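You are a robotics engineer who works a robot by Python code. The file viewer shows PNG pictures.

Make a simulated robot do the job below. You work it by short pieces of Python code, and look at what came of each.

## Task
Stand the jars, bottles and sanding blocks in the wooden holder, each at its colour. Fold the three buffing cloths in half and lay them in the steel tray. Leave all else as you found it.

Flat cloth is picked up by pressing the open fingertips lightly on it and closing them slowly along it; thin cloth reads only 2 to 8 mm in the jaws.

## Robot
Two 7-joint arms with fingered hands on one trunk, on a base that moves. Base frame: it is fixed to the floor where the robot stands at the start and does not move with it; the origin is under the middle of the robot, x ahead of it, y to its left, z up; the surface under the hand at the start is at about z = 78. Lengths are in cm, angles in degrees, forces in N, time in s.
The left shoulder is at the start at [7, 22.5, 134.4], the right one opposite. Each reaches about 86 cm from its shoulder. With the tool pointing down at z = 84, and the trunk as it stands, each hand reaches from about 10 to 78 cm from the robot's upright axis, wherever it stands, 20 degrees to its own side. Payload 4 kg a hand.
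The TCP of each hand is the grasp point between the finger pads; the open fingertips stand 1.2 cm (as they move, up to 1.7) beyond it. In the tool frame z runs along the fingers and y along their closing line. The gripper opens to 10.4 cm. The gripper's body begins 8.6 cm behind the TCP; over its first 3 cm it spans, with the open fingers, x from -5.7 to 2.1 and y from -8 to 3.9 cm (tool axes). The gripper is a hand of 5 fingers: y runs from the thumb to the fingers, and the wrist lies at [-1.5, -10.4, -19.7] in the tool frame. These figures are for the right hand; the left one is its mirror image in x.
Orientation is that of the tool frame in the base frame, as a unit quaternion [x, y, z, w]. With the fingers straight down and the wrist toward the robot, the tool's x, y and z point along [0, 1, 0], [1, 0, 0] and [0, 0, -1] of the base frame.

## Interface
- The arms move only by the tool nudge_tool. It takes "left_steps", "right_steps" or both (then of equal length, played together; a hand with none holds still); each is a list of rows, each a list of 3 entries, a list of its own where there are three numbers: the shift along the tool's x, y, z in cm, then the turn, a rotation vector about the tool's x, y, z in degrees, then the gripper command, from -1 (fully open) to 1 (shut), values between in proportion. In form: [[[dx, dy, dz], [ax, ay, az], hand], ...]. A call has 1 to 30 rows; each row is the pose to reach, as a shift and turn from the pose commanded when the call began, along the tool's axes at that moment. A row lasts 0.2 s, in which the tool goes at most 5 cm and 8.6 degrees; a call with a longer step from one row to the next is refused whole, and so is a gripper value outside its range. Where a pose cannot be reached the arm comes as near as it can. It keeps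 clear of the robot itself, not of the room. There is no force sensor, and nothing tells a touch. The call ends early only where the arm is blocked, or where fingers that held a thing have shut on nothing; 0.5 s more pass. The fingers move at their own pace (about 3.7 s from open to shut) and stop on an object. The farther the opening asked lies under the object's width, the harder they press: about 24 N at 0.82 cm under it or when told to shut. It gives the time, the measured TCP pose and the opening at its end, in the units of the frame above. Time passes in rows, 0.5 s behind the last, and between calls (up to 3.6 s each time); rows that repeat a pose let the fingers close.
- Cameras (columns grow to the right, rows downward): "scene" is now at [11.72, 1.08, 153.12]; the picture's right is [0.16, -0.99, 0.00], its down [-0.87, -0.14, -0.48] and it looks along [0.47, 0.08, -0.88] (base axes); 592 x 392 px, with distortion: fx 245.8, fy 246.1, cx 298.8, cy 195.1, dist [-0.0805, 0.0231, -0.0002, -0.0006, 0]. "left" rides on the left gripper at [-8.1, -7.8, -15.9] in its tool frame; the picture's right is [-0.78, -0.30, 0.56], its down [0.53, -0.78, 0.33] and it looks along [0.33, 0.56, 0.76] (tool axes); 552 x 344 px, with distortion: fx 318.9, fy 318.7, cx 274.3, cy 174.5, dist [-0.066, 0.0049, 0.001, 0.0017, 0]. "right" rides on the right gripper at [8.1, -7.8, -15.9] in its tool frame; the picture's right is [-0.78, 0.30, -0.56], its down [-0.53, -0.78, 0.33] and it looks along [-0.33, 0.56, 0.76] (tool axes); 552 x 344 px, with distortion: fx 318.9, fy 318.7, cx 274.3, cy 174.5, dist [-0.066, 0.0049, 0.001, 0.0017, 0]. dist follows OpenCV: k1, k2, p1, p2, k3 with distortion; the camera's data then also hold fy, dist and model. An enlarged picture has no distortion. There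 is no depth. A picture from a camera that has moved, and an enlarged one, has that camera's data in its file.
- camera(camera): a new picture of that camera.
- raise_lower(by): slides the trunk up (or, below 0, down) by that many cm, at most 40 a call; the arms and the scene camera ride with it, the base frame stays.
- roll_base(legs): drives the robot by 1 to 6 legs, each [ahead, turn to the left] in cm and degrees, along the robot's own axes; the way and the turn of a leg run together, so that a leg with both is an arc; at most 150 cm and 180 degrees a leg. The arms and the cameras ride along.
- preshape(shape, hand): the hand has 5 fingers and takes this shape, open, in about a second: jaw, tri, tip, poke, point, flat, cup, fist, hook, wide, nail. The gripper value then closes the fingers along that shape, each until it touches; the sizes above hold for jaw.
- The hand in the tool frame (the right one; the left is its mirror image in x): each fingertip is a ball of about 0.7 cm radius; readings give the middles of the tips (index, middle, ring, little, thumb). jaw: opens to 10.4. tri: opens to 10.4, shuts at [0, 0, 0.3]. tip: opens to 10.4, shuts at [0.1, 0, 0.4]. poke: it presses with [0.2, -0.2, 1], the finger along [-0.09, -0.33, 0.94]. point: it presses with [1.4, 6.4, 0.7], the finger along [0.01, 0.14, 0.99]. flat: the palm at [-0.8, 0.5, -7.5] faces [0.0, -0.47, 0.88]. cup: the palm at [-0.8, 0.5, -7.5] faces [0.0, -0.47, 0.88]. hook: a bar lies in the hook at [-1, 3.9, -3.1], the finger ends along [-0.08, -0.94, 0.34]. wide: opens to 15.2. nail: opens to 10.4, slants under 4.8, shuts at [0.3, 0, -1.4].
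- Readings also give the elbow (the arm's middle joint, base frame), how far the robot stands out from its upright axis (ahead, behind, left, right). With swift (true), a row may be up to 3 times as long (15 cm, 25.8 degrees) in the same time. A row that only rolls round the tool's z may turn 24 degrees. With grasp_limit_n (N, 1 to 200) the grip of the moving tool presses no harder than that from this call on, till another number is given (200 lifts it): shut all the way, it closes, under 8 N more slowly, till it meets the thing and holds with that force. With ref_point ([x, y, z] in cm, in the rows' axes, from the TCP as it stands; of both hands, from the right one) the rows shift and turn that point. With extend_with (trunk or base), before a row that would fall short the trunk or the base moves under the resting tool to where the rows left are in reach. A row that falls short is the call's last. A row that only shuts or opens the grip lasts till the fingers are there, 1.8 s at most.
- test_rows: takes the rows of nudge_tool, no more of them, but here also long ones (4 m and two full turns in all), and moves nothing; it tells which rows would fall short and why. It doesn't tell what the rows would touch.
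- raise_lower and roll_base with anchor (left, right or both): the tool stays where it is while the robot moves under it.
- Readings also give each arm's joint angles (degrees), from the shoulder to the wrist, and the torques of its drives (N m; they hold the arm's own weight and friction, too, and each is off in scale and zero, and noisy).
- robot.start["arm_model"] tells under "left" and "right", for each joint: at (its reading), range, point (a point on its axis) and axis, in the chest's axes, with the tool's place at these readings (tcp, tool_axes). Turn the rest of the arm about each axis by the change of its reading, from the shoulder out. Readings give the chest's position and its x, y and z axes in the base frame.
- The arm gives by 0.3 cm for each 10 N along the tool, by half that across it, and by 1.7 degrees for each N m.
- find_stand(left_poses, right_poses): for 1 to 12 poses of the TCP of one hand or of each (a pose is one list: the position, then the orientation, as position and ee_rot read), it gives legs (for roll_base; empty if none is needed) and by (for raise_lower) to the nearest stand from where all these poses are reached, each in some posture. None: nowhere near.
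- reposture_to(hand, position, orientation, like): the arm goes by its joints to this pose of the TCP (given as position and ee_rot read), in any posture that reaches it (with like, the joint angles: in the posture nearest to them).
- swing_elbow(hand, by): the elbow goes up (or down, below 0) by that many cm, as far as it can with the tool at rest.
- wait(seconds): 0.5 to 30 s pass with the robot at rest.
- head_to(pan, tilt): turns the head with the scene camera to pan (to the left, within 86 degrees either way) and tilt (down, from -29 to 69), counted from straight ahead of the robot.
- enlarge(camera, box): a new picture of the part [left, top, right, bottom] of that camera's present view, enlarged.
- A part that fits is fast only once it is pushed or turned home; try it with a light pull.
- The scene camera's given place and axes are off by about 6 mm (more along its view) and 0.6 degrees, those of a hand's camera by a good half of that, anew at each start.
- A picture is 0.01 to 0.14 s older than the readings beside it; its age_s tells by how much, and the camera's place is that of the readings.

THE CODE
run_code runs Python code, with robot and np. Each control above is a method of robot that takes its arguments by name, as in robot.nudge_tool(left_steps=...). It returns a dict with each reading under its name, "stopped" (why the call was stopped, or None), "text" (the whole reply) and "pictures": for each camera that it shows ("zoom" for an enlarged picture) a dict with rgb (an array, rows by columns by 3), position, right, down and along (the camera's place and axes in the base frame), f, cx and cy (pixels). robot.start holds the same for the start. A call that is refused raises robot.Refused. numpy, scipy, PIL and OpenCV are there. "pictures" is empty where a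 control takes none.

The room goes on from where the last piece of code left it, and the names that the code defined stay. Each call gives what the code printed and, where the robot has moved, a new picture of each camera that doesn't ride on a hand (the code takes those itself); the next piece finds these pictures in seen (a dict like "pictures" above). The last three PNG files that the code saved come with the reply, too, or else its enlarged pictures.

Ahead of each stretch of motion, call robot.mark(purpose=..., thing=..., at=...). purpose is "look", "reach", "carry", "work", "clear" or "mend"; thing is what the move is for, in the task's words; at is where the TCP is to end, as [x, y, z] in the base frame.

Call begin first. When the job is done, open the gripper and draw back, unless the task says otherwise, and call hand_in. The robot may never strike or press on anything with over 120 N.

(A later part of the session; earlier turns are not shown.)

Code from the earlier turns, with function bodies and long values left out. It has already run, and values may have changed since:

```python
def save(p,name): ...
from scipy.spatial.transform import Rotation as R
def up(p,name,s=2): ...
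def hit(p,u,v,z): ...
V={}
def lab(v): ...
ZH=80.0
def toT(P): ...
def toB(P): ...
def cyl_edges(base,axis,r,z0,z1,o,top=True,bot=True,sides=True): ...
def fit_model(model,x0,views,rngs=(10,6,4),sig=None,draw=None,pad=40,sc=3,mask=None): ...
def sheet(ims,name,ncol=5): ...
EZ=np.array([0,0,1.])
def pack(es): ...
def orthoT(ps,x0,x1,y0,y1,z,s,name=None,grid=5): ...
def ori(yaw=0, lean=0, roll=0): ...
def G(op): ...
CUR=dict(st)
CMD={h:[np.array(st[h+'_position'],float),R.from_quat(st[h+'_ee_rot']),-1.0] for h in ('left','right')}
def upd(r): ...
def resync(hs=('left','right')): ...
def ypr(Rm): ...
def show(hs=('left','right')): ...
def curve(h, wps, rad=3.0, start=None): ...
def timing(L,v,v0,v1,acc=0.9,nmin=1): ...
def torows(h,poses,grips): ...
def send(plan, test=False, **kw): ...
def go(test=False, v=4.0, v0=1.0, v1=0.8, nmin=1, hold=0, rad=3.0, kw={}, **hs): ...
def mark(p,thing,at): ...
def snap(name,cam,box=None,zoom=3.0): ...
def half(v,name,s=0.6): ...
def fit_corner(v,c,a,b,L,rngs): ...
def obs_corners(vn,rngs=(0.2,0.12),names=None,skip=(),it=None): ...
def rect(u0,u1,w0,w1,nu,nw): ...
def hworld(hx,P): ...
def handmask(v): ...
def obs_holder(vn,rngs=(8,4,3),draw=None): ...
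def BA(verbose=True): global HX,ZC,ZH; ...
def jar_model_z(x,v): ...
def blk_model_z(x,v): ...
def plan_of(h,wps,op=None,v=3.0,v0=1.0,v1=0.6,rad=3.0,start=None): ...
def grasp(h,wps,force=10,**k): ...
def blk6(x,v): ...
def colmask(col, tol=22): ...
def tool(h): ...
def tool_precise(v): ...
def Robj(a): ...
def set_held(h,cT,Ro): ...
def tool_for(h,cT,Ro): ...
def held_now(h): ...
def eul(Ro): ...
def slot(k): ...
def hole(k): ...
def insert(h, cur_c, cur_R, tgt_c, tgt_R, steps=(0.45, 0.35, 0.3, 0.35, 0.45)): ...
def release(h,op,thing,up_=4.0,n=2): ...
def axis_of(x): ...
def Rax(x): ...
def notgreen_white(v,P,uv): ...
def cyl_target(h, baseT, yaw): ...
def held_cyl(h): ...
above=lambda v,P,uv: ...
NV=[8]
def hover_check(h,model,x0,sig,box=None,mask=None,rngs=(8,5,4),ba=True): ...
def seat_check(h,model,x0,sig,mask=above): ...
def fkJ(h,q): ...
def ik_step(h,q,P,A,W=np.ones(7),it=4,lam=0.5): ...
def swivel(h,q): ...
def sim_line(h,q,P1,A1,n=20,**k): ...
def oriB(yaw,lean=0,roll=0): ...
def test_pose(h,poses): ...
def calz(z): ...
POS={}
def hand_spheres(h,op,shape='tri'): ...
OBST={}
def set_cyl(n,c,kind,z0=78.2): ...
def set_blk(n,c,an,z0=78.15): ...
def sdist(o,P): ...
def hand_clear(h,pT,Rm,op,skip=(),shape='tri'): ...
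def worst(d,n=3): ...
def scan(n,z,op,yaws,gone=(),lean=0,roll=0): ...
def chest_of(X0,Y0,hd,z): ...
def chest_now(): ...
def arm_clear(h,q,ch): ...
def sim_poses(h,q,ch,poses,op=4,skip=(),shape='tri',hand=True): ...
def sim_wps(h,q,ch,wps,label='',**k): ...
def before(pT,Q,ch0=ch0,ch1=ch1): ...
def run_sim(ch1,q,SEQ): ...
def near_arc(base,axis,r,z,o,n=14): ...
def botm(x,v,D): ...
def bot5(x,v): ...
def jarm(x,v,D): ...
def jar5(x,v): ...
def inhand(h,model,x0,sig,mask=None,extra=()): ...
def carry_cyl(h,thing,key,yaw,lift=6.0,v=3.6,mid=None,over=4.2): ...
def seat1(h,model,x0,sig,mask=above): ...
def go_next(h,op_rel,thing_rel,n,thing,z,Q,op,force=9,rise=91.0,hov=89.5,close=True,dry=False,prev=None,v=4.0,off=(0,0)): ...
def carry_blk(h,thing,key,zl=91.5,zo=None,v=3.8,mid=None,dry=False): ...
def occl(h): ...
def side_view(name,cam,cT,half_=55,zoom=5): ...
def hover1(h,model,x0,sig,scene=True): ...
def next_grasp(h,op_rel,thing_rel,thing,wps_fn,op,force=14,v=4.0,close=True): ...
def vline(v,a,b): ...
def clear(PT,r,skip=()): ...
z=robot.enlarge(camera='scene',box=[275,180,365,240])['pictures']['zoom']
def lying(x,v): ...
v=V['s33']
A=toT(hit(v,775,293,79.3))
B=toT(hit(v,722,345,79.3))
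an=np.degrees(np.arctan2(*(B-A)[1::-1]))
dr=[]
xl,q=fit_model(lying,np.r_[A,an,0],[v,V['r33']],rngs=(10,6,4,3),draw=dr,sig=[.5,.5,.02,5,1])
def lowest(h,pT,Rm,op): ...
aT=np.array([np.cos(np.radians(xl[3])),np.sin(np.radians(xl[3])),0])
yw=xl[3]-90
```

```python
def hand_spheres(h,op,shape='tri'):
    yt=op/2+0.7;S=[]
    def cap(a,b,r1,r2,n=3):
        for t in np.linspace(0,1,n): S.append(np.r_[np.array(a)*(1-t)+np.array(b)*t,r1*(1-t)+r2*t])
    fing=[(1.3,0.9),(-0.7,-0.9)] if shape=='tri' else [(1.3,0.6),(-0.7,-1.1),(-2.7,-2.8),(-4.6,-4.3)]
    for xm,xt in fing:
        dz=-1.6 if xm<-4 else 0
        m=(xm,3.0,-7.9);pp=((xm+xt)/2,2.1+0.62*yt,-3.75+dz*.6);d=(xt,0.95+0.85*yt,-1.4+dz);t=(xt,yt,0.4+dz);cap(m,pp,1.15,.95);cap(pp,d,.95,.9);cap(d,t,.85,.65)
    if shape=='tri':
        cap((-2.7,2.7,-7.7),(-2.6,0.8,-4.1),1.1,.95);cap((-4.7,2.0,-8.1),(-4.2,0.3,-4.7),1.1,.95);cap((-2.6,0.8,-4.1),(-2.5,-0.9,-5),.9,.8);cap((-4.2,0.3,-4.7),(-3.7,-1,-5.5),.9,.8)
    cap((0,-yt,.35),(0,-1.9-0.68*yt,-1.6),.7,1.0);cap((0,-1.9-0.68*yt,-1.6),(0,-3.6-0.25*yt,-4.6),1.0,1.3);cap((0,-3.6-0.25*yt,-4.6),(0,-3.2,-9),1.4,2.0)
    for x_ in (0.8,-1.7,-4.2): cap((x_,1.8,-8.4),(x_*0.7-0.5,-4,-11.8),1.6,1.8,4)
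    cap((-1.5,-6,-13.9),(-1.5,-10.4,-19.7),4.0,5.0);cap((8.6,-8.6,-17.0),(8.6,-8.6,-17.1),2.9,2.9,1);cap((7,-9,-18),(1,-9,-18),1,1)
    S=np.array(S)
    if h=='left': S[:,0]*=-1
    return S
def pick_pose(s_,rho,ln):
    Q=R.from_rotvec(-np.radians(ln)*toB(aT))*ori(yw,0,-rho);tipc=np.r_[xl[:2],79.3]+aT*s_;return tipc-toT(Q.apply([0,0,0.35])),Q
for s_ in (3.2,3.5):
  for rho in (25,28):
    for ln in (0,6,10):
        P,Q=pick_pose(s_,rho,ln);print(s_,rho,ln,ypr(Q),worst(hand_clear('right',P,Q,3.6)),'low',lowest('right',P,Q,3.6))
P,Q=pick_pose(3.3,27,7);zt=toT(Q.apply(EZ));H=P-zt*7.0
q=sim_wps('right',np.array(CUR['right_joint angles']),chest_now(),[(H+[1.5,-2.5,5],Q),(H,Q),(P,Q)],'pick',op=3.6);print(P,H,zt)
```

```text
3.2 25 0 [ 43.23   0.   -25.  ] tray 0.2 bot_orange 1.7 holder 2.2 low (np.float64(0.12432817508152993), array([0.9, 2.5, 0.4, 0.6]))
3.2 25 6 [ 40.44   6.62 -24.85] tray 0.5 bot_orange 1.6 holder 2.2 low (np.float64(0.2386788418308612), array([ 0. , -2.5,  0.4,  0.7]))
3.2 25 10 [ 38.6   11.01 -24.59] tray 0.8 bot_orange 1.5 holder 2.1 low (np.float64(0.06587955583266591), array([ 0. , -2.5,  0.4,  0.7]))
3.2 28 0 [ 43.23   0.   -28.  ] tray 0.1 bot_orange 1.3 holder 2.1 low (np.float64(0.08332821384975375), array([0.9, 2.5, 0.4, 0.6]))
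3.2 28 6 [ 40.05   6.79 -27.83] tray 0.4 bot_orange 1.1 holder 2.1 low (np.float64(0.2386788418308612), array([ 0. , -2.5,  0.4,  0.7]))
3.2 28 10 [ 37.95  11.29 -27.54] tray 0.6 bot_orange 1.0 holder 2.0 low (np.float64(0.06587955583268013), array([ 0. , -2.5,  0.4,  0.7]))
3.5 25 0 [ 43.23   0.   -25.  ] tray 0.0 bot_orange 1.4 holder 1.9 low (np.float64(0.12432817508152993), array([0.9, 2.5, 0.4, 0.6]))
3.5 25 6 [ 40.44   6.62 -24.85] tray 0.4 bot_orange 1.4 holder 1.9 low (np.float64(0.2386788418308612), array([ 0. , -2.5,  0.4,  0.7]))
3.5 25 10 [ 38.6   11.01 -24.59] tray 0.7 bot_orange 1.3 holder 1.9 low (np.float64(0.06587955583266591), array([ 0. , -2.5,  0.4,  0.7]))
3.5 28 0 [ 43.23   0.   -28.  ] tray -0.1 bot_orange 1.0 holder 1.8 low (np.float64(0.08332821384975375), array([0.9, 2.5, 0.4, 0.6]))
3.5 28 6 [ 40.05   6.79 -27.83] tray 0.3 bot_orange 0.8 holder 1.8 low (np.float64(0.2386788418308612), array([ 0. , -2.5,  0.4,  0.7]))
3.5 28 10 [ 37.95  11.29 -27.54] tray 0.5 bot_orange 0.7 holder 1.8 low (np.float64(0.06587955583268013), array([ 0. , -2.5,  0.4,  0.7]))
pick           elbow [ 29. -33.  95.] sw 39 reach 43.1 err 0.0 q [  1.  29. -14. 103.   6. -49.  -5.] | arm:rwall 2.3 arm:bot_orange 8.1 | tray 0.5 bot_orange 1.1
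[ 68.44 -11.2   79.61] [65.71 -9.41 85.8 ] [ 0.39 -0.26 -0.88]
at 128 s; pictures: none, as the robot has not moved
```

```python
CMD['right'][2]=1.0
P,Q=pick_pose(3.3,26,7);zt=toT(Q.apply(EZ));H=P+np.array([-0.6,0.2,6.0])
w=[(H+[0.5,-1,5.0],Q,4),(H,Q)]
q=sim_wps('right',np.array(CUR['right_joint angles']),chest_now(),w,'hover',op=3.6);sim_wps('right',q,chest_now(),[(P+[-.2,0,2.5],Q),(P,Q)],'down',op=3.6)
mark('mend','yellow bottle',P)
go(right=w,right_op=3.6,v=3.0,kw=dict(grasp_limit_n=200));show(['right']);print(swivel('right',np.array(CUR['right_joint angles'])))
r=robot.swing_elbow(hand='right',by=-3.5);upd(r);show(['right']);print(swivel('right',np.array(CUR['right_joint angles'])))
snap('r34','right');obs_holder('r34');BA(False);dr=[]
xl2,q=fit_model(lying,xl,[V['r34'],V['s33']],rngs=(10,6,4,3),draw=dr,sig=[.5,.5,.02,5,1],mask=lambda v,P,uv:occl('right')(v,P,uv)|(v['cam']=='scene'));print(xl,xl2,q);sheet(dr,'a.png',2);half(V['r34'],'b.png',0.7)
```

```text
hover          elbow [ 30. -33.  96.] sw 39 reach 43.0 err 0.0 q [  2.  32. -11. 112.  11. -60.  -7.] | arm:rwall 2.4 arm:table 11.1 | tray 4.0 bot_orange 4.2
down           elbow [ 29. -32.  95.] sw 38 reach 43.1 err 0.0 q [  1.  29. -13. 103.   8. -49.  -7.] | arm:rwall 3.1 arm:bot_orange 8.2 | tray 0.5 bot_orange 1.3
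right T [ 67.86 -11.    85.62] yaw/lean/roll [ 39.73   7.62 -25.75] err [0.01 0.01 0.01] open 3.67 elbowT [ 30.1  -33.35  96.1 ] q [2.5, 31.8, -11.5, 112.1, 10.9, -59.8, -6.4]
t 131.2 chest [  7.38   0.57 124.28] stopped None
39.04972702571226
right T [ 67.84 -10.96  85.64] yaw/lean/roll [ 39.89   7.65 -25.6 ] err [-0.01  0.05  0.03] open 3.67 elbowT [ 27.03 -26.79  92.8 ] q [0.9, 17.2, 0.1, 112.2, 10.0, -62.6, -23.9]
t 132.2 chest [  7.36   0.62 124.26] stopped None
20.78217572957353
r34 holder pts 56 rms 0.32 shift px 0.7
holder T [57.77  8.55 79.92] yaw 10.40 scale 0.9998 +- [0.04 0.03 0.07 0.05] ZC 78.19
[ 70.84 -13.7   79.3  133.23  -0.2 ] [ 70.74 -13.62  79.37 133.89   0.46] 0.9942857142857143
at 132 s; pictures: scene, a.png, b.png
```

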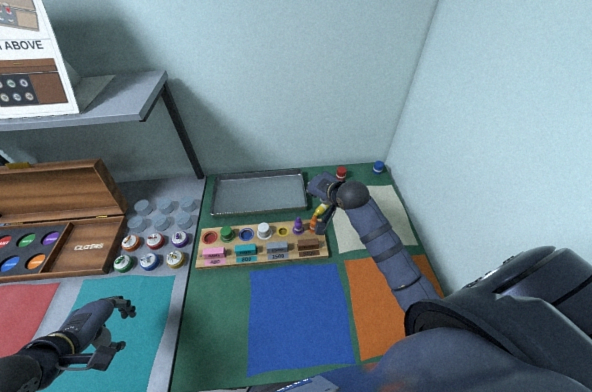

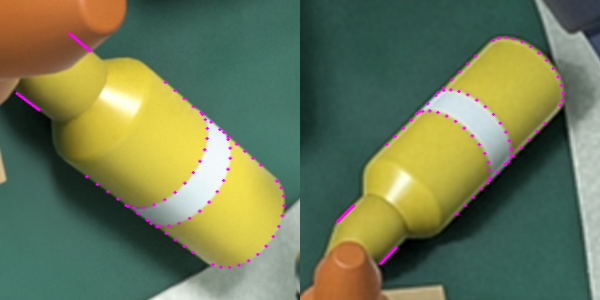

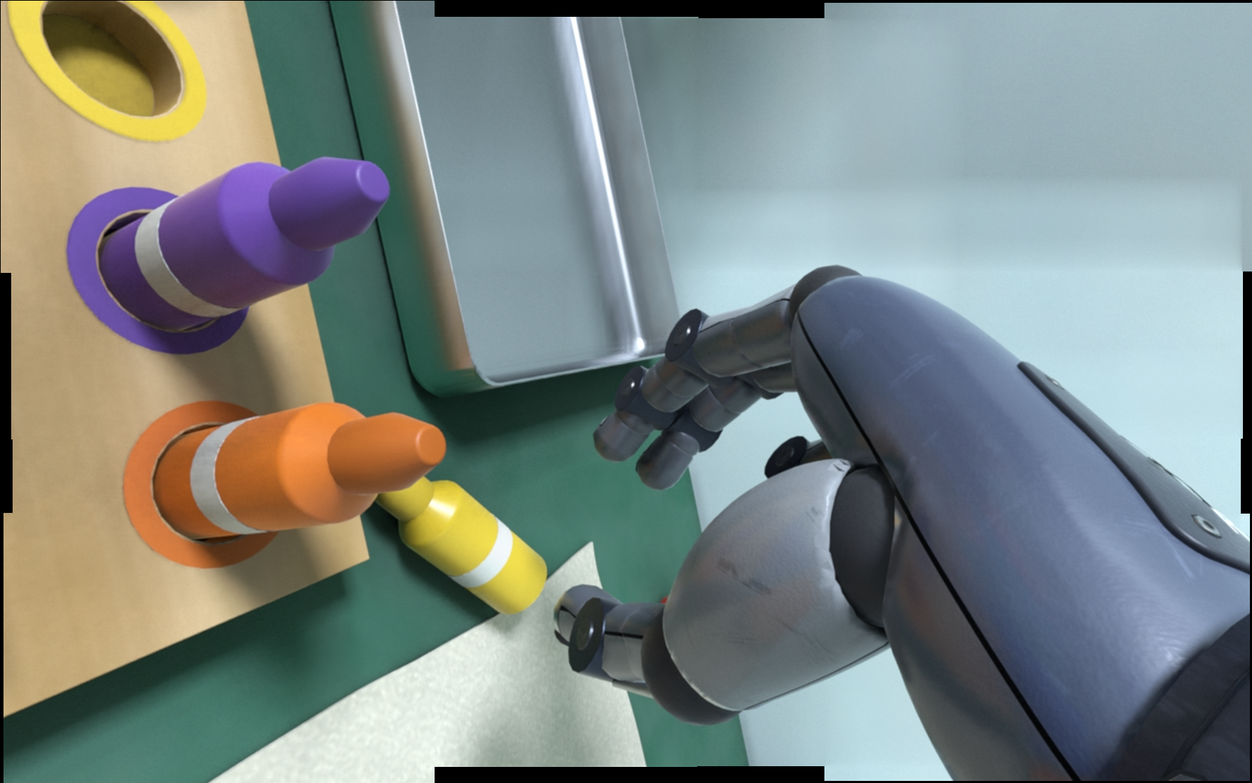

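```python
xl=xl2;aT=np.array([np.cos(np.radians(xl[3])),np.sin(np.radians(xl[3])),0]);yw=xl[3]-90
P,Q=pick_pose(3.25,26,7);P=P-toT(Q.apply([0,0.1,0]))+[0,0,0.03]
p,g=plan_of('right',[(P+[-.15,-0.05,2.5],Q),(P,Q)],v=1.6,v0=0.8,v1=0.45);p+=[p[-1]]*3;g+=[g[-1],1.0,1.0]
r=send({'right':(p,g)});show(['right']);print(CUR['right_fingertips'])
x=inhand('right',lying,xl,[.3,.3,.05,5,2],mask=occl('right'))
```

```text
right T [ 68.21 -11.23  79.69] yaw/lean/roll [ 40.35   7.7  -25.71] err [-0.07  0.03  0.06] open 1.73 elbowT [ 25.81 -26.77  92.6 ] q [-1.3, 16.6, -1.1, 103.3, 9.3, -51.4, -24.7]
t 135.6 chest [  7.37   0.57 124.27] stopped None
[[0.8, 1.59, 0.36], [-0.89, 1.39, 0.34], [-2.53, -0.71, -6.19], [-3.58, -0.79, -6.77], [0.0, -1.61, 0.36]]
r33 holder pts 41 rms 0.47 shift px 2.4
before [ 70.74 -13.62  79.37 133.89   0.46] 
now    [ 70.57 -13.76  79.3  132.66   0.74] q 0.88
at 136 s; pictures: scene, a.png, b.png
```

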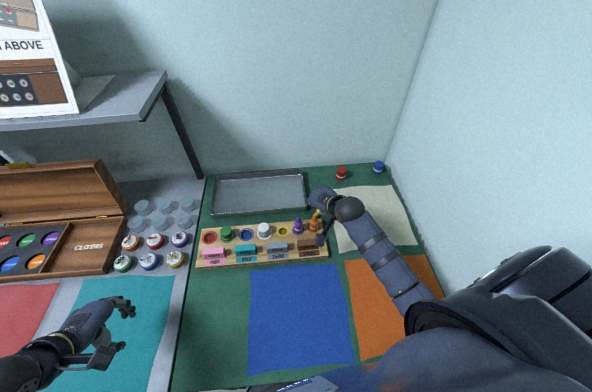

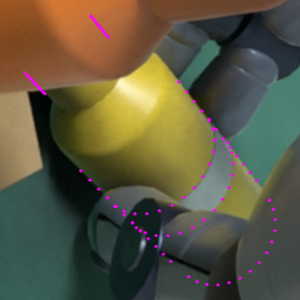

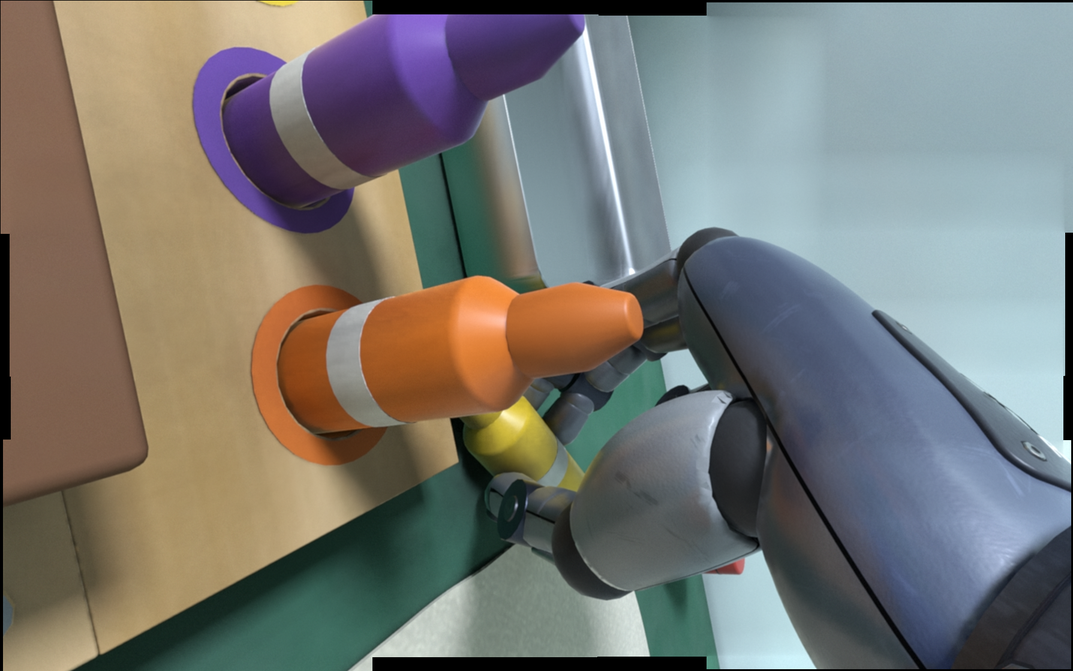

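```python
NV[0]=50
def Rfrom(a):
    a=a/np.linalg.norm(a);c=np.cross(EZ,a);return R.from_rotvec(c/max(np.linalg.norm(c),1e-9)*np.arccos(a[2]))
a0=toB([np.cos(np.radians(x[3])),np.sin(np.radians(x[3])),np.tan(np.radians(0.4))]);Ro0=Rfrom(a0);b0=np.r_[x[:2],79.33]
set_held('right',b0,Ro0)
def upright_path(bend,dyaw,n=20):
    poses=[]
    rv=Ro0.inv().as_rotvec()
    for u in np.linspace(0,1,n+1)[1:]:
        s=u*u*(3-2*u)*0.6+0.4*u;Ro=R.from_rotvec([0,0,np.radians(dyaw)*s**1.5])*R.from_rotvec(rv*s)*Ro0;e=np.pi/2*s
        lift=0.65*min(1,u*7);b=b0[:2]+(np.array(bend)-b0[:2])*s**2;z=78.13+lift+1.2*np.cos(e)
        p,Q=tool_for('right',np.r_[b,z],Ro);poses.append((toB(p),Q))
    return poses
for dy in (-25,-40,-55):
    ps=upright_path([68.6,-10.9],dy);q,D,e,dm,em=sim_poses('right',np.array(CUR['right_joint angles']),chest_now(),ps,op=1.9)
    print(dy,ypr(ps[-1][1]),'elbow',e.round(),'sw %.0f'%swivel('right',q),q.round(),worst(D,5),'err %.1f'%em,'low',min(lowest('right',toT(p),Q,1.9)[0] for p,Q in ps[2:]))
    send({'right':(ps,[1]*len(ps))},test=True)
```

```text
in hand [-2.96 -0.09  1.83]
-25 [12.95  2.47 63.8 ] elbow [ 32. -24.  93.] sw 8 [ 11.  14.  30.  70.  77. -73. -15.] tray 1.3 bot_orange 1.9 holder 2.0 bot_purple 5.0 blk_brown 5.9 err 0.0 low 1.5046079372663854
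20 rows: ['every row is in reach']
-40 [-2.05  2.47 63.8 ] elbow [ 27. -21.  92.] sw 2 [  5.   5.  34.  83.  69. -62.  -7.] tray 1.3 bot_orange 1.9 holder 2.0 bot_purple 5.0 blk_brown 5.9 err 0.0 low 1.5046079372663854
20 rows: ['every row is in reach']
-55 [-17.05   2.47  63.8 ] elbow [ 23. -16.  91.] sw -6 [  0.  -5.  36.  92.  60. -50.   0.] tray 1.3 bot_orange 1.9 holder 2.0 bot_purple 5.0 blk_brown 5.9 err 0.0 low 1.5046079372663854
20 rows: ['every row is in reach']
at 136 s; pictures: scene
```

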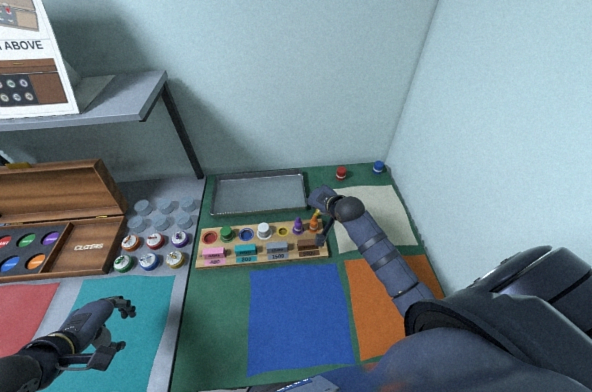

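```python
ps=upright_path([68.6,-10.9],-28);mark('mend','yellow bottle',toT(ps[-1][0]))
r=send({'right':(ps,[1]*len(ps))});show(['right']);print(CUR['right_fingertips'])
x1,x2=hover1('right',bot5,held_cyl('right'),[.3,.3,.1,4,4])
half(V['s%d'%NV[0]],'c.png',1)
```

```text
right T [ 68.68 -11.19  82.24] yaw/lean/roll [ 9.73  2.54 63.77] err [ 0.01  0.04 -0.  ] open 1.7 elbowT [ 30.54 -23.67  92.9 ] q [9.2, 12.3, 30.3, 73.0, 75.7, -70.3, -13.3]
t 140.0 chest [  7.37   0.55 124.28] stopped None
[[0.8, 1.59, 0.36], [-0.91, 1.54, 0.38], [-2.5, -0.39, -6.64], [-3.69, -0.58, -7.1], [0.0, -1.61, 0.36]]
r51 holder pts 87 rms 0.29 shift px 4.9
s51 holder pts 157 rms 0.23 shift px 0.5
holder T [57.79  8.55 79.83] yaw 10.45 scale 1.0002 +- [0.03 0.03 0.04 0.05] ZC 78.13
expected [ 68.61 -10.86  78.78  -0.04   0.02] 
hand     [ 68.61 -10.68  78.73   0.48  -1.42] q 0.95
both     [ 68.67 -10.61  78.66   0.15  -1.67] q 0.97
at 140 s; pictures: scene, a.png, b.png, c.png
```

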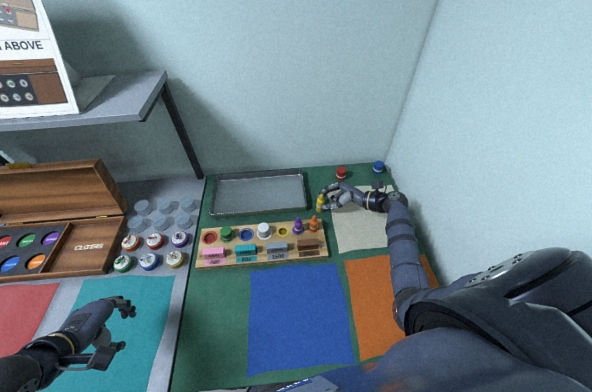

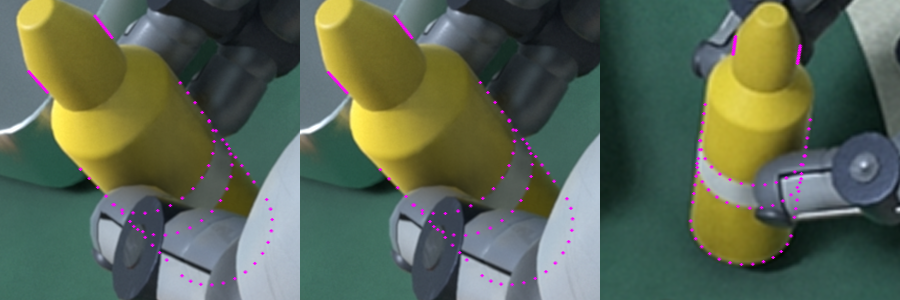

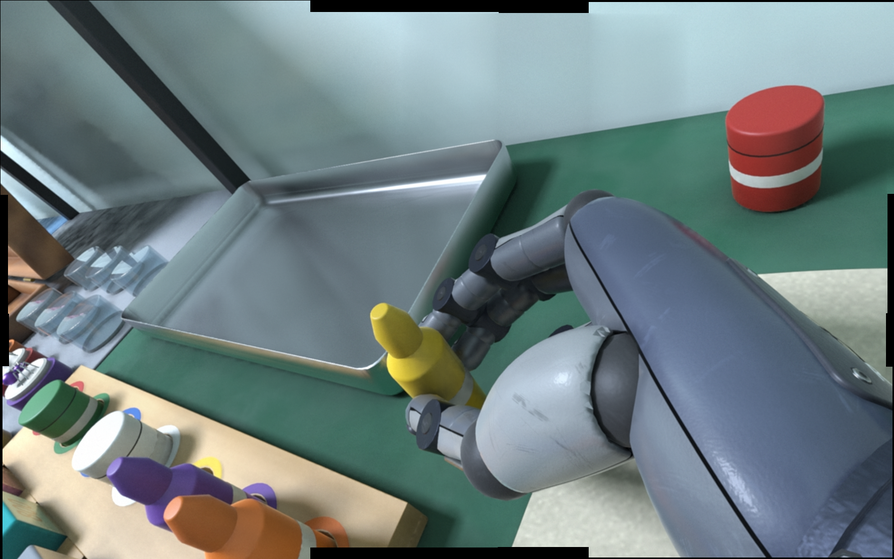

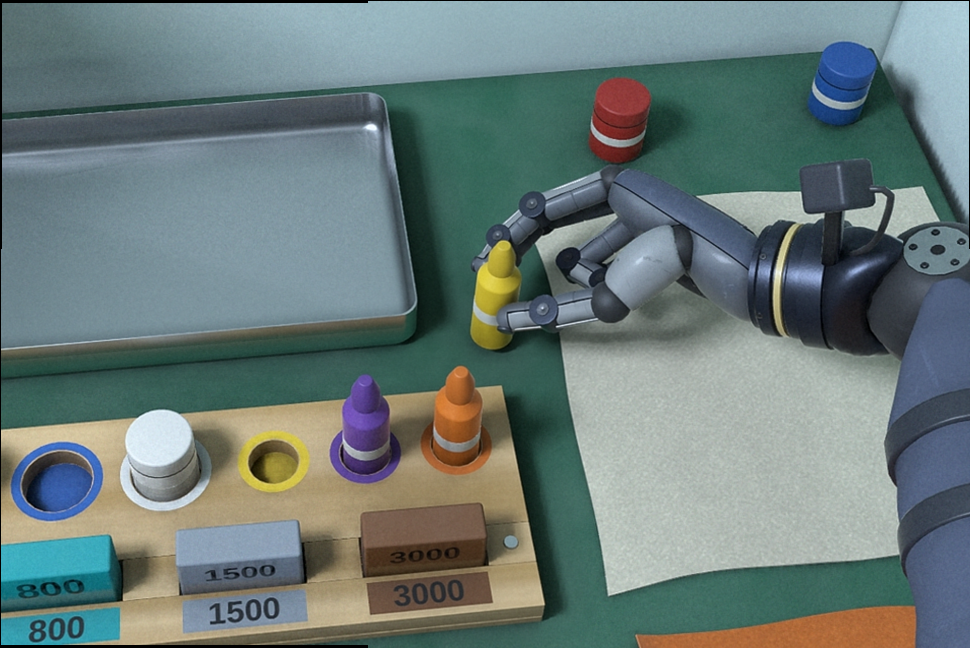

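```python
ZB=ZH-1.76
r=insert('right',x2[:3],Rax(x2),np.r_[x2[:2],ZB-0.02],R.identity())
r=send({'right':([(CMD['right'][0],CMD['right'][1])],[G(4.2)])});show(['right'])
snap('r52','right',[72,100,400,340]);side_view('s52','scene',np.r_[x2[:2],81],45,5.9);dr=[];m=occl('right')
xs,q=fit_model(bot5,np.r_[x2[:2],ZB,0,0],[V['r52'],V['s52']],rngs=(8,5,3),draw=dr,sig=[.3,.3,.1,2,2],mask=m);print(xs,q);sheet(dr,'a.png',2)
set_cyl('bot_yellow',xs,'bot',ZB)
Q=ori(12);P=np.r_[xs[:2],ZB+4.1]-toT(Q.apply([0,0.22,0]));w=[(P,Q)]
sim_wps('right',np.array(CUR['right_joint angles']),chest_now(),w,'regrasp',op=4.2)
```

```text
right T [ 68.63 -11.08  81.68] yaw/lean/roll [ 9.15  1.9  62.27] err [-0.03  0.04  0.03] open 1.7 elbowT [ 30.45 -23.65  92.9 ] q [9.0, 12.3, 29.7, 73.2, 74.5, -69.5, -13.3]
t 141.1 chest [  7.38   0.56 124.28] stopped None
right T [ 68.63 -11.08  81.68] yaw/lean/roll [ 9.15  1.9  62.27] err [-0.03  0.04  0.03] open 4.29 elbowT [ 30.45 -23.65  92.9 ] q [9.0, 12.3, 29.7, 73.2, 74.4, -69.5, -13.2]
t 142.6 chest [  7.38   0.56 124.28] stopped None
s52 holder pts 129 rms 0.22 shift px 0.6
[ 68.63 -10.59  78.06   0.18   0.01] 0.9820359281437125
regrasp        elbow [ 30. -24.  93.] sw 17 reach 53.8 err 0.0 q [  8.  15.   2. 102.  10. -74.   8.] | arm:table 6.1 arm:rwall 7.3 | bot_yellow 0.9 holder 1.6
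at 143 s; pictures: scene, a.png
```

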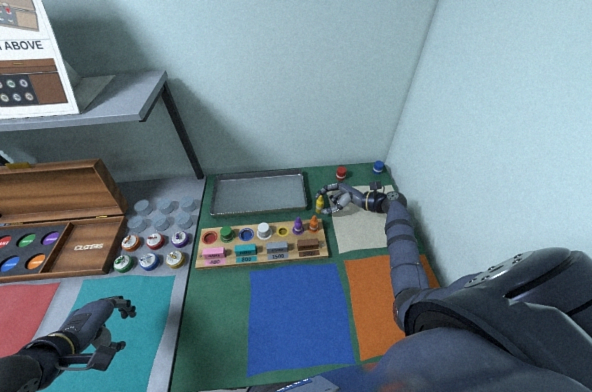

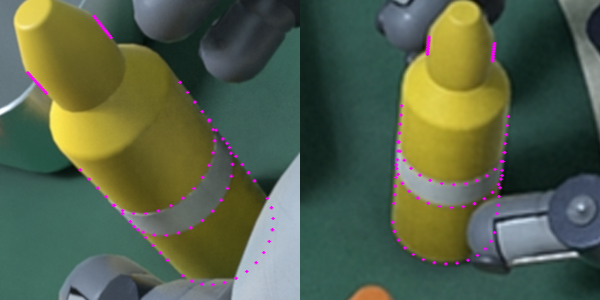

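```python
Q=ori(14);P=np.r_[xs[:2],ZB+3.7]-toT(Q.apply([0,0.22,0]))
print(worst(hand_clear('right',hole('yellow')+[0,0,-1.2+3.7],ori(35),3.6,skip=('bot_yellow',)),4))
mark('mend','yellow bottle',P)
p,g=plan_of('right',[(P,Q)],v=3.6,v0=1.2,v1=0.9);p+=[p[-1]]*3;g+=[g[-1],1.0,1.0]
r=send({'right':(p,g)});show(['right']);print(CUR['right_fingertips'])
x=inhand('right',bot5,np.r_[xs[:2],ZB,0,0],[.3,.3,.005,3,3],mask=occl('right'))
```

```text
bot_purple 0.7 jar_white 1.2 holder 1.3 blk_grey 1.6
right T [ 68.4  -10.63  81.79] yaw/lean/roll [13.99  0.12 -0.19] err [-0.01  0.01  0.02] open 1.62 elbowT [ 30.44 -24.77  93.1 ] q [7.9, 15.9, 1.5, 101.3, 11.7, -72.3, 7.1]
t 148.1 chest [  7.38   0.56 124.28] stopped None
[[0.77, 1.45, 0.39], [-0.91, 1.37, 0.38], [-2.49, -0.74, -6.13], [-3.67, -0.72, -6.79], [0.07, -1.56, 0.21]]
r52 holder pts 36 rms 0.43 shift px 2.0
before [ 68.63 -10.59  78.07   0.     0.  ] 
now    [ 68.57 -10.56  78.07  -0.21  -0.18] q 0.96
at 148 s; pictures: scene, a.png, b.png
```

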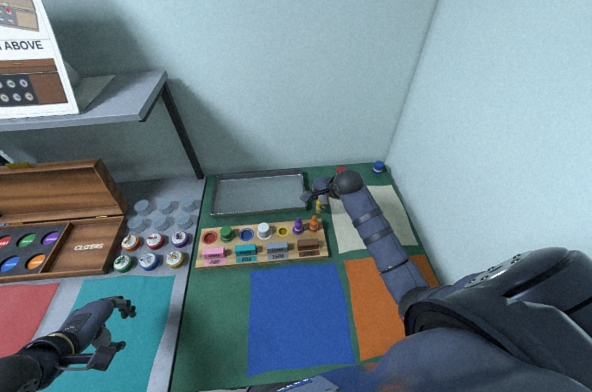

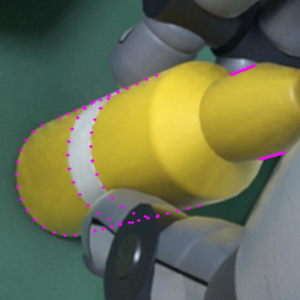

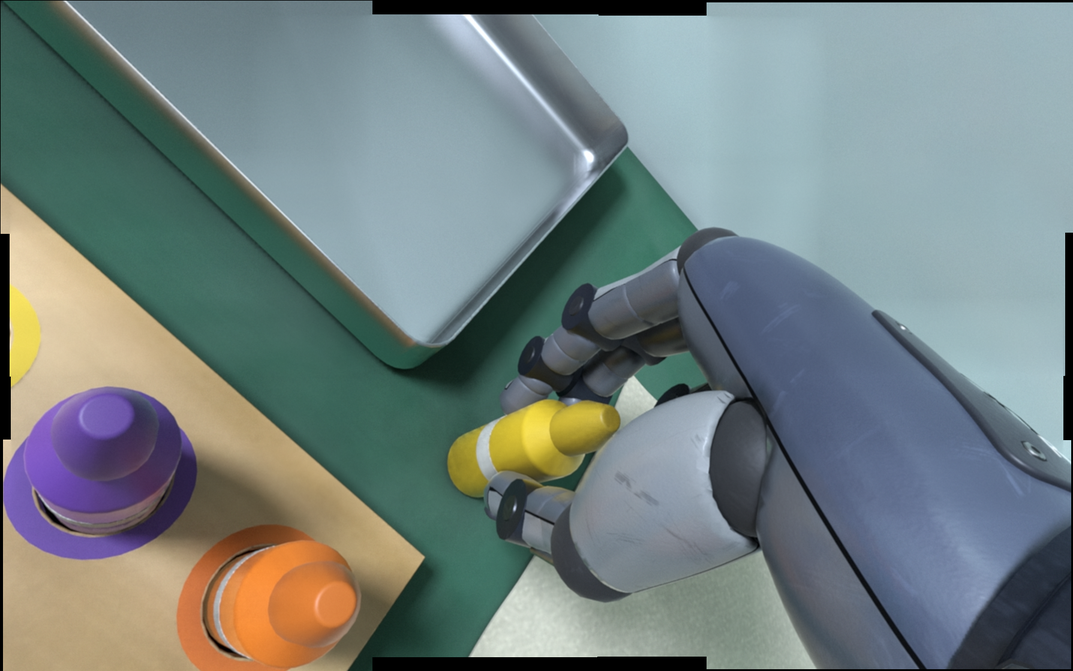

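```python
for k,n in (('purple','bot_purple'),('orange','bot_orange')): set_cyl(n,hole(k),'bot',ZH-1.25)
cl={yw_:hand_clear('right',hole('yellow')+[0,0,-1.2+3.7],ori(yw_),3.6,skip=('bot_yellow',))['bot_purple'] for yw_ in (20,30,40,45,50,55,60)};print(cl)
set_held('right',x[:3],Rax(x))
YW=48
p,Rm=cyl_target('right',hole('yellow')+[0,0,0.7],YW);c=toT(CMD['right'][0]);w=[(c+[0,0,5.3],None),([67,2.2,87.8],ori(38),4),(p+[0,0,2.6],Rm,2),(p,Rm)]
sim_wps('right',np.array(CUR['right_joint angles']),chest_now(),w,'carry',op=1.8,skip=['bot_yellow'])
```

```text
{20: np.float64(0.17787223301415933), 30: np.float64(0.5828624220714709), 40: np.float64(0.9962539026796224), 45: np.float64(1.2120993639802524), 50: np.float64(0.8989399251460664), 55: np.float64(0.5868383905597667), 60: np.float64(0.2791262122015068)}
in hand [0.04 0.17 3.72]
carry          elbow [ 31. -24.  93.] sw 20 reach 43.7 err 0.0 q [ 10.  15. -12. 108.  25. -78. -10.] | arm:table 8.4 arm:bot_orange 11.3 | bot_purple 1.5 jar_white 1.7
at 148 s; pictures: none, as the robot has not moved
```

```python
p,Rm=cyl_target('right',hole('yellow')+[0,0,0.7],45);c=toT(CMD['right'][0]);w=[(c+[0,0,5.3],None),([67,2.2,87.8],ori(36),4),(p+[0,0,2.6],Rm,2),(p,Rm)]
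mark('carry','yellow bottle',p-[0,0,1.9]);go(right=w,v=2.2,v0=0.5,v1=0.6);show(['right']);print(CUR['right_fingertips'])
x1,x2=hover1('right',bot5,held_cyl('right'),[.3,.3,.02,3,3]);print(hole('yellow'))
```

```text
right T [60.69  2.06 84.26] yaw/lean/roll [44.96 -0.4  -0.25] err [-0.02  0.03  0.01] open 1.62 elbowT [ 30.83 -23.22  93.  ] q [9.6, 14.3, -12.3, 108.9, 22.2, -78.1, -7.5]
t 152.2 chest [  7.37   0.57 124.26] stopped None
[[0.77, 1.45, 0.39], [-0.91, 1.37, 0.38], [-2.48, -0.42, -6.46], [-3.72, -0.56, -7.09], [0.07, -1.77, 0.3]]
r53 holder pts 148 rms 0.48 shift px 0.8
s53 holder pts 245 rms 0.20 shift px 0.6
holder T [57.79  8.55 79.84] yaw 10.44 scale 1.0003 +- [0.03 0.03 0.04 0.05] ZC 78.14
expected [60.77  2.18 80.54  0.25  0.15] 
hand     [60.68  2.15 80.54  0.64 -0.6 ] q 0.91
both     [60.69  2.15 80.52  0.7  -0.63] q 0.92
[60.8   2.16 79.84]
at 152 s; pictures: scene, a.png, b.png
```

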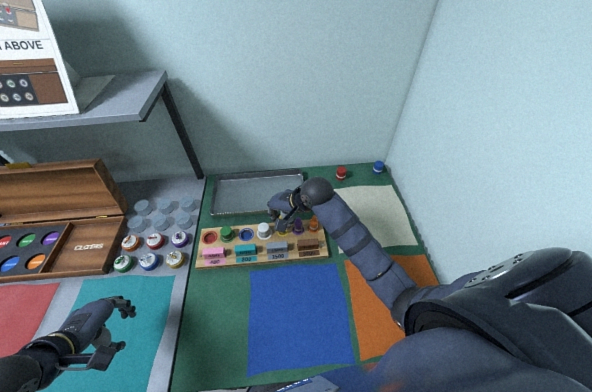

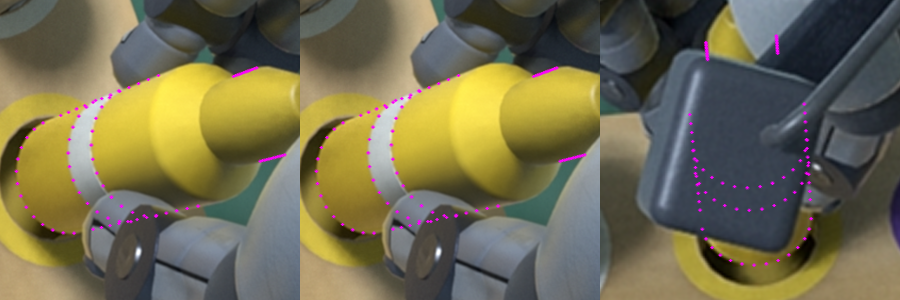

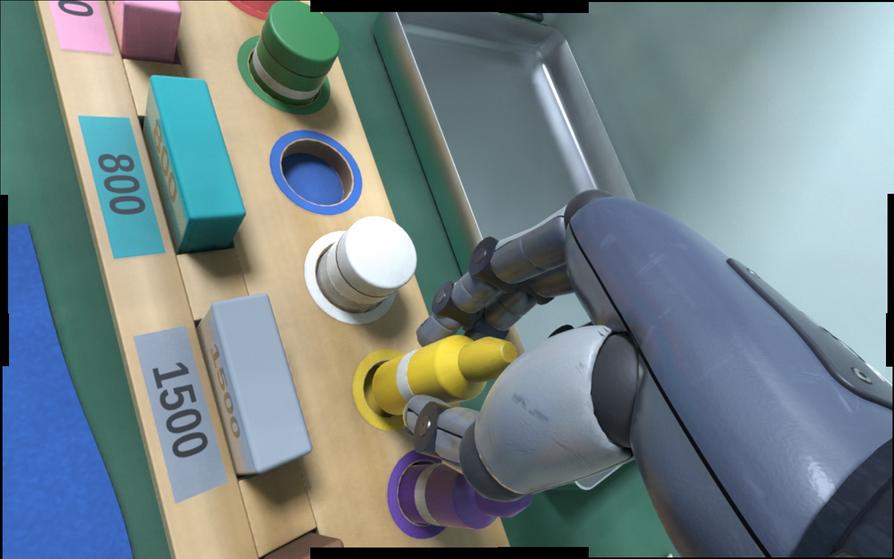

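```python
r=insert('right',x2[:3],Rax(x2),hole('yellow')+[0,0,-1.17],R.identity())
seat1('right',bot5,np.r_[hole('yellow')+[0,0,-1.17],0,0],[.3,.3,.3,2,2]);set_cyl('bot_yellow',hole('yellow'),'bot',ZH-1.25)
dr=[];xb,q=fit_model(jar5,np.r_[POS['jar_blue'][:2],ZB,0,0],[V['s33'],V['r11'],V['r0'],V['r22']],draw=dr,sig=[.5,.5,.05,.02,.02]);print(POS['jar_blue'],xb,q);POS['jar_blue']=xb
xb,q=fit_model(jar5,np.r_[POS['jar_red'][:2],ZB,0,0],[V['r51'],V['r28'],V['r31']],draw=dr,sig=[.5,.5,.05,.02,.02]);print(POS['jar_red'],xb,q);POS['jar_red']=xb
sheet(dr,'b.png',4)
for rl in (-8,-14): scan('jar_blue',81.4,4.9,(-30,-15,0,10),roll=rl)
for rl in (-8,-14):
  for yw_ in (-10,0,10,20): print(rl,yw_,worst(hand_clear('right',hole('blue')+[0,0,-1.2+3.3],ori(yw_,0,rl),4.4,skip=('jar_blue',)),3))
```

```text
right T [60.77  2.14 82.37] yaw/lean/roll [44.96 -0.21 -1.27] err [ 0.    0.06 -0.02] open 1.62 elbowT [ 30.2  -23.31  92.8 ] q [8.4, 14.1, -13.2, 106.8, 20.6, -74.5, -8.2]
t 153.6 chest [  7.38   0.57 124.26] stopped None
seat expected [60.8   2.16 78.67  0.    0.  ] 
measured [60.86  2.18 78.62 -0.12 -0.08] q 0.81
[ 84.98 -35.82  78.17   0.     0.  ] [ 85.   -35.81  78.08   0.    -0.  ] 0.896
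[ 83.21 -20.92  78.15  -0.     0.  ] [ 83.22 -20.92  78.08  -0.01   0.  ] 0.7849829351535836
jar_blue lean 0 roll -8
    -30 rwall 1.8 bwall 2.3 jar_red 9.7
    -15 rwall 2.0 bwall 2.3 jar_red 10.8
    0 rwall 2.4 bwall 2.6 jar_red 11.9
    10 rwall 1.4 bwall 2.6 jar_red 11.4
jar_blue lean 0 roll -14
    -30 bwall 2.2 rwall 2.6 jar_red 9.3
    -15 bwall 2.2 rwall 2.9 jar_red 10.3
    0 bwall 2.6 rwall 3.1 jar_red 11.3
    10 bwall 2.7 rwall 3.2 jar_red 10.8
-8 -10 blk_teal 0.5 holder 0.8 jar_white 2.6
-8 0 blk_teal 0.4 holder 0.8 jar_white 2.9
-8 10 blk_teal 0.4 holder 0.8 jar_green 2.5
-8 20 blk_teal 0.5 holder 0.8 jar_green 1.9
-14 -10 blk_teal 0.5 holder 0.7 jar_white 2.6
-14 0 blk_teal 0.4 holder 0.7 jar_green 3.0
-14 10 blk_teal 0.4 holder 0.7 jar_green 2.4
-14 20 blk_teal 0.5 holder 0.7 jar_green 1.7
at 154 s; pictures: scene, a.png, b.png
```

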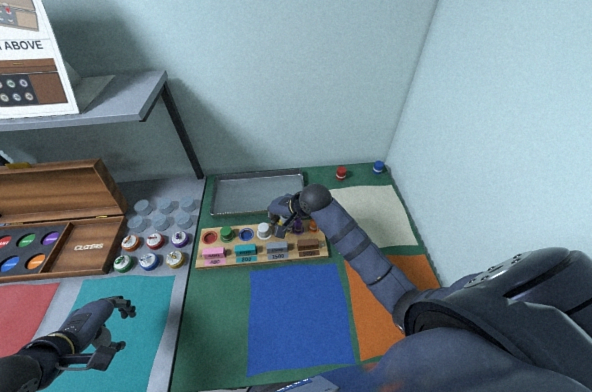

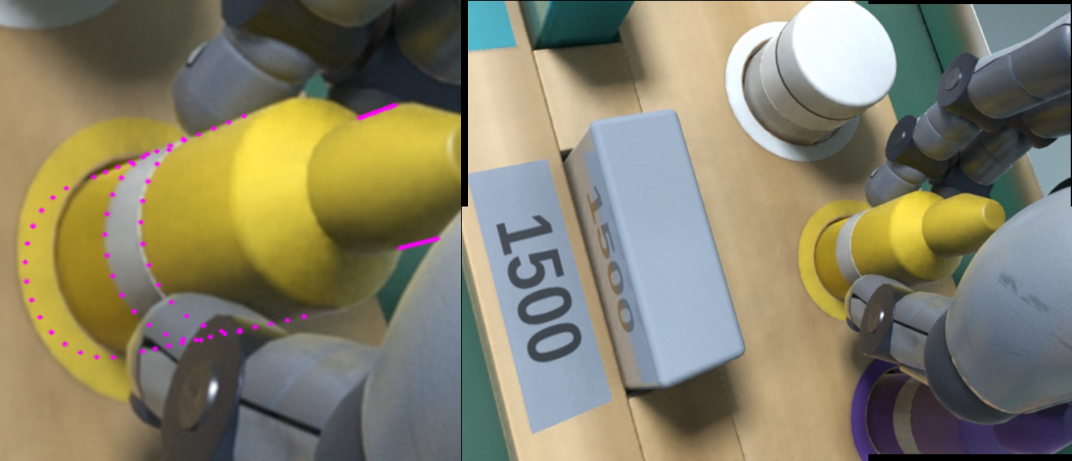

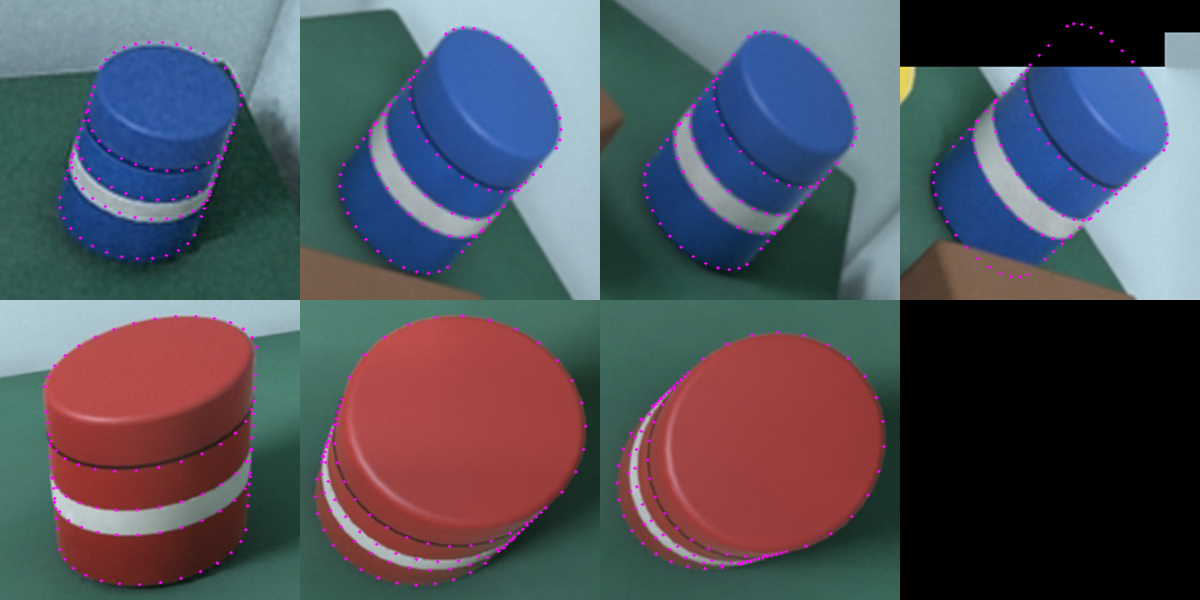

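```python
for n in ('jar_red','jar_blue'): set_cyl(n,POS[n],'jar',ZB)
Q=ori(-10,0,-8);off=-toT(Q.apply([0,0.17,0.35]))[:2]
P=np.r_[POS['jar_blue'][:2]+off,ZB+3.45];c=toT(CMD['right'][0])
fn=lambda c:[(np.r_[c[:2],91.0],None,2.2),([72,-10,91],ori(5,0,-4),8),(P+[-1,1,6.5],Q,2.5),(P,Q)]
q=sim_wps('right',np.array(CUR['right_joint angles']),chest_now(),fn(c),'get blue',op=4.9,skip=('jar_blue','bot_yellow'));go(test=True,right=fn(c))
D=hole('blue')+[0,0,2.3];Q2=ori(15,0,-8)
q=sim_wps('right',q,chest_now(),[(P+[-1,1,6.5],None),([70,8,89],ori(10,0,-8),8),(D+[0,0,6.5],Q2),(D,Q2)],'put blue',op=2.6,skip=('jar_blue',))
```

```text
get blue       elbow [ 44. -28. 102.] sw 20 reach 59.8 err 0.0 q [ 35.  31.   9.  49.   8. -55.   4.] | arm:rwall 5.1 arm:table 8.1 | jar_white 0.7 bot_purple 1.3
23 rows: ['every row is in reach']
put blue       elbow [ 31. -11.  94.] sw 5 reach 59.8 err 0.0 q [ 18.  -5. -29.  92. -21. -82.  30.] | arm:rwall 5.1 arm:table 8.8 | holder 1.0 blk_teal 1.1
at 154 s; pictures: scene
```

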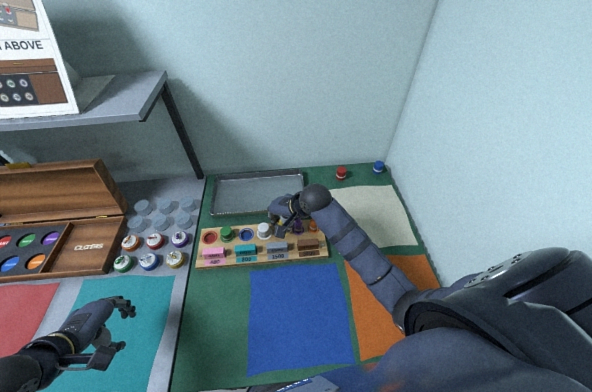

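```python
def next_grasp(h,op_rel,thing_rel,thing,wps_fn,op,force=200,v=4.0,close=True,keep=4):
    c=toT(CMD[h][0]);release(h,op_rel,thing_rel);wps=wps_fn(c);mark('reach',thing,wps[-1][0])
    p,g=plan_of(h,wps,op=op,v=v,v0=0.8,v1=0.6);g[:keep]=[G(op_rel)]*keep
    if close: p+=[p[-1]]*3;g+=[g[-1],1.0,1.0]
    r=send({h:(p,g)},grasp_limit_n=force);show([h]);print(CUR[h+'_fingertips']);return r
next_grasp('right',3.5,'yellow bottle','blue jar',fn,4.9)
x=inhand('right',jar5,np.r_[POS['jar_blue'][:2],ZB,0,0],[.3,.3,.005,3,3],mask=occl('right'))
```

```text
right T [ 84.81 -35.71  81.56] yaw/lean/roll [-9.95  0.05 -8.03] err [-0.03  0.02  0.04] open 2.32 elbowT [ 43.9  -28.45 102.3 ] q [35.1, 30.5, 9.5, 49.6, 8.0, -55.0, 3.8]
t 162.1 chest [  7.39   0.55 124.33] stopped None
[[0.79, 2.01, 0.4], [-0.97, 1.92, 0.44], [-2.54, -0.7, -6.17], [-3.49, -0.62, -6.87], [0.0, -2.1, 0.3]]
r54 holder not seen
before [ 85.   -35.81  78.07   0.     0.  ] 
now    [ 84.88 -35.95  78.07   0.73   1.04] q 0.93
at 162 s; pictures: scene, a.png, b.png
```

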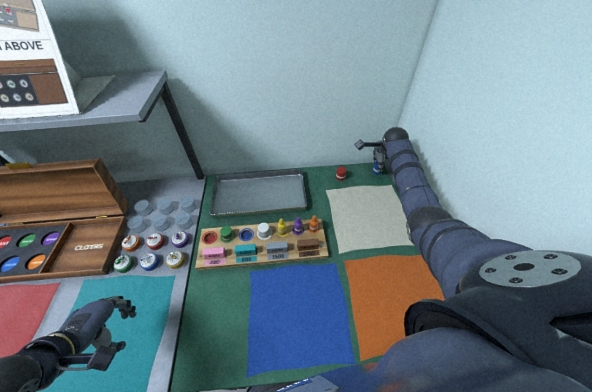

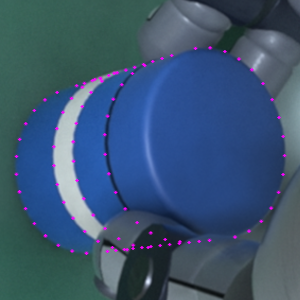

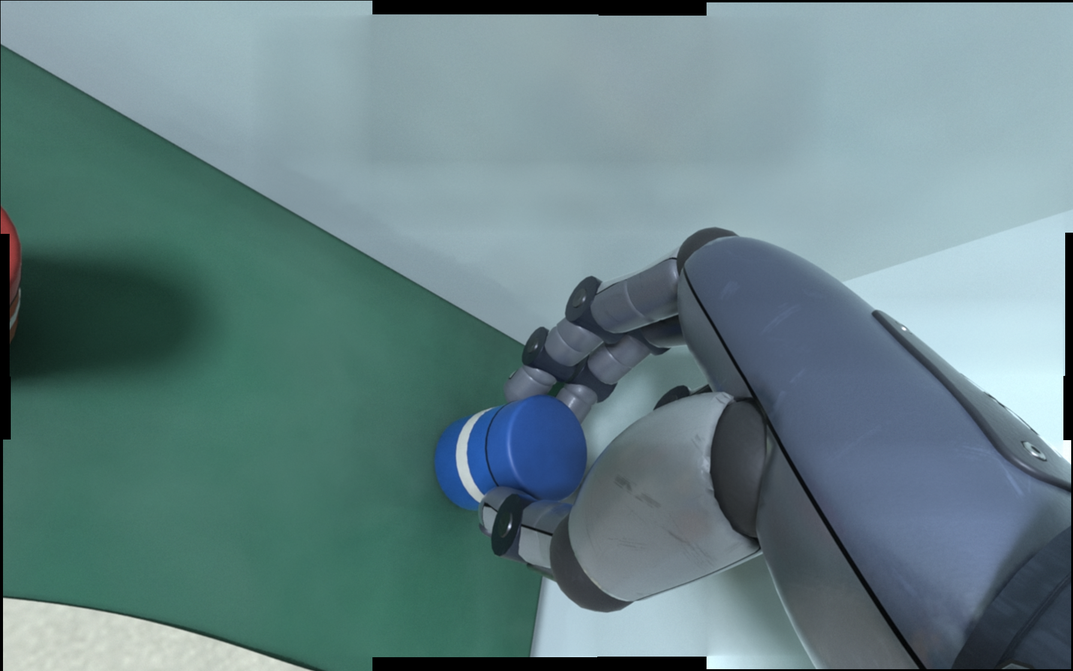

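```python
set_held('right',x[:3],Rax(x*[1,1,1,.6,.6]))
carry_cyl('right','blue jar','blue',15,lift=6.5,over=4.2,mid=[([69.5,9,88.8],ori(10,0,-8),7)],v=3.4)
print(CUR['right_fingertips'])
x1,x2=hover1('right',jar5,held_cyl('right'),[.3,.3,.02,3,3]);print(hole('blue'))
```

```text
in hand [0.26 0.1  3.48]
carry          elbow [ 31. -11.  94.] sw 5 reach 59.8 err 0.0 q [ 18.  -5. -29.  94. -21. -84.  29.] | arm:rwall 5.1 arm:table 9.0 | jar_green 2.1 rwall 2.1
right T [60.55 13.52 84.03] yaw/lean/roll [15.02  0.33 -7.39] err [-0.06  0.02  0.01] open 2.3 elbowT [ 39.37 -16.54  96.49] q [30.0, 9.9, -48.8, 94.7, -4.5, -88.9, 48.9]
t 167.6 chest [  7.38   0.57 124.26] stopped None
[[0.79, 2.01, 0.4], [-0.89, 1.95, 0.42], [-2.55, -0.39, -6.56], [-3.64, -0.54, -7.09], [0.0, -2.1, 0.3]]
r55 holder pts 91 rms 0.41 shift px 0.8
s55 holder pts 130 rms 0.19 shift px 0.5
holder T [57.79  8.55 79.84] yaw 10.44 scale 1.0002 +- [0.03 0.03 0.04 0.04] ZC 78.14
expected [60.72 13.37 80.54  0.03  0.07] 
hand     [60.68 13.32 80.54  0.14  0.71] q 0.97
both     [60.68 13.32 80.55  0.11  0.74] q 0.97
[60.78 13.36 79.84]
at 168 s; pictures: scene, a.png, b.png
```

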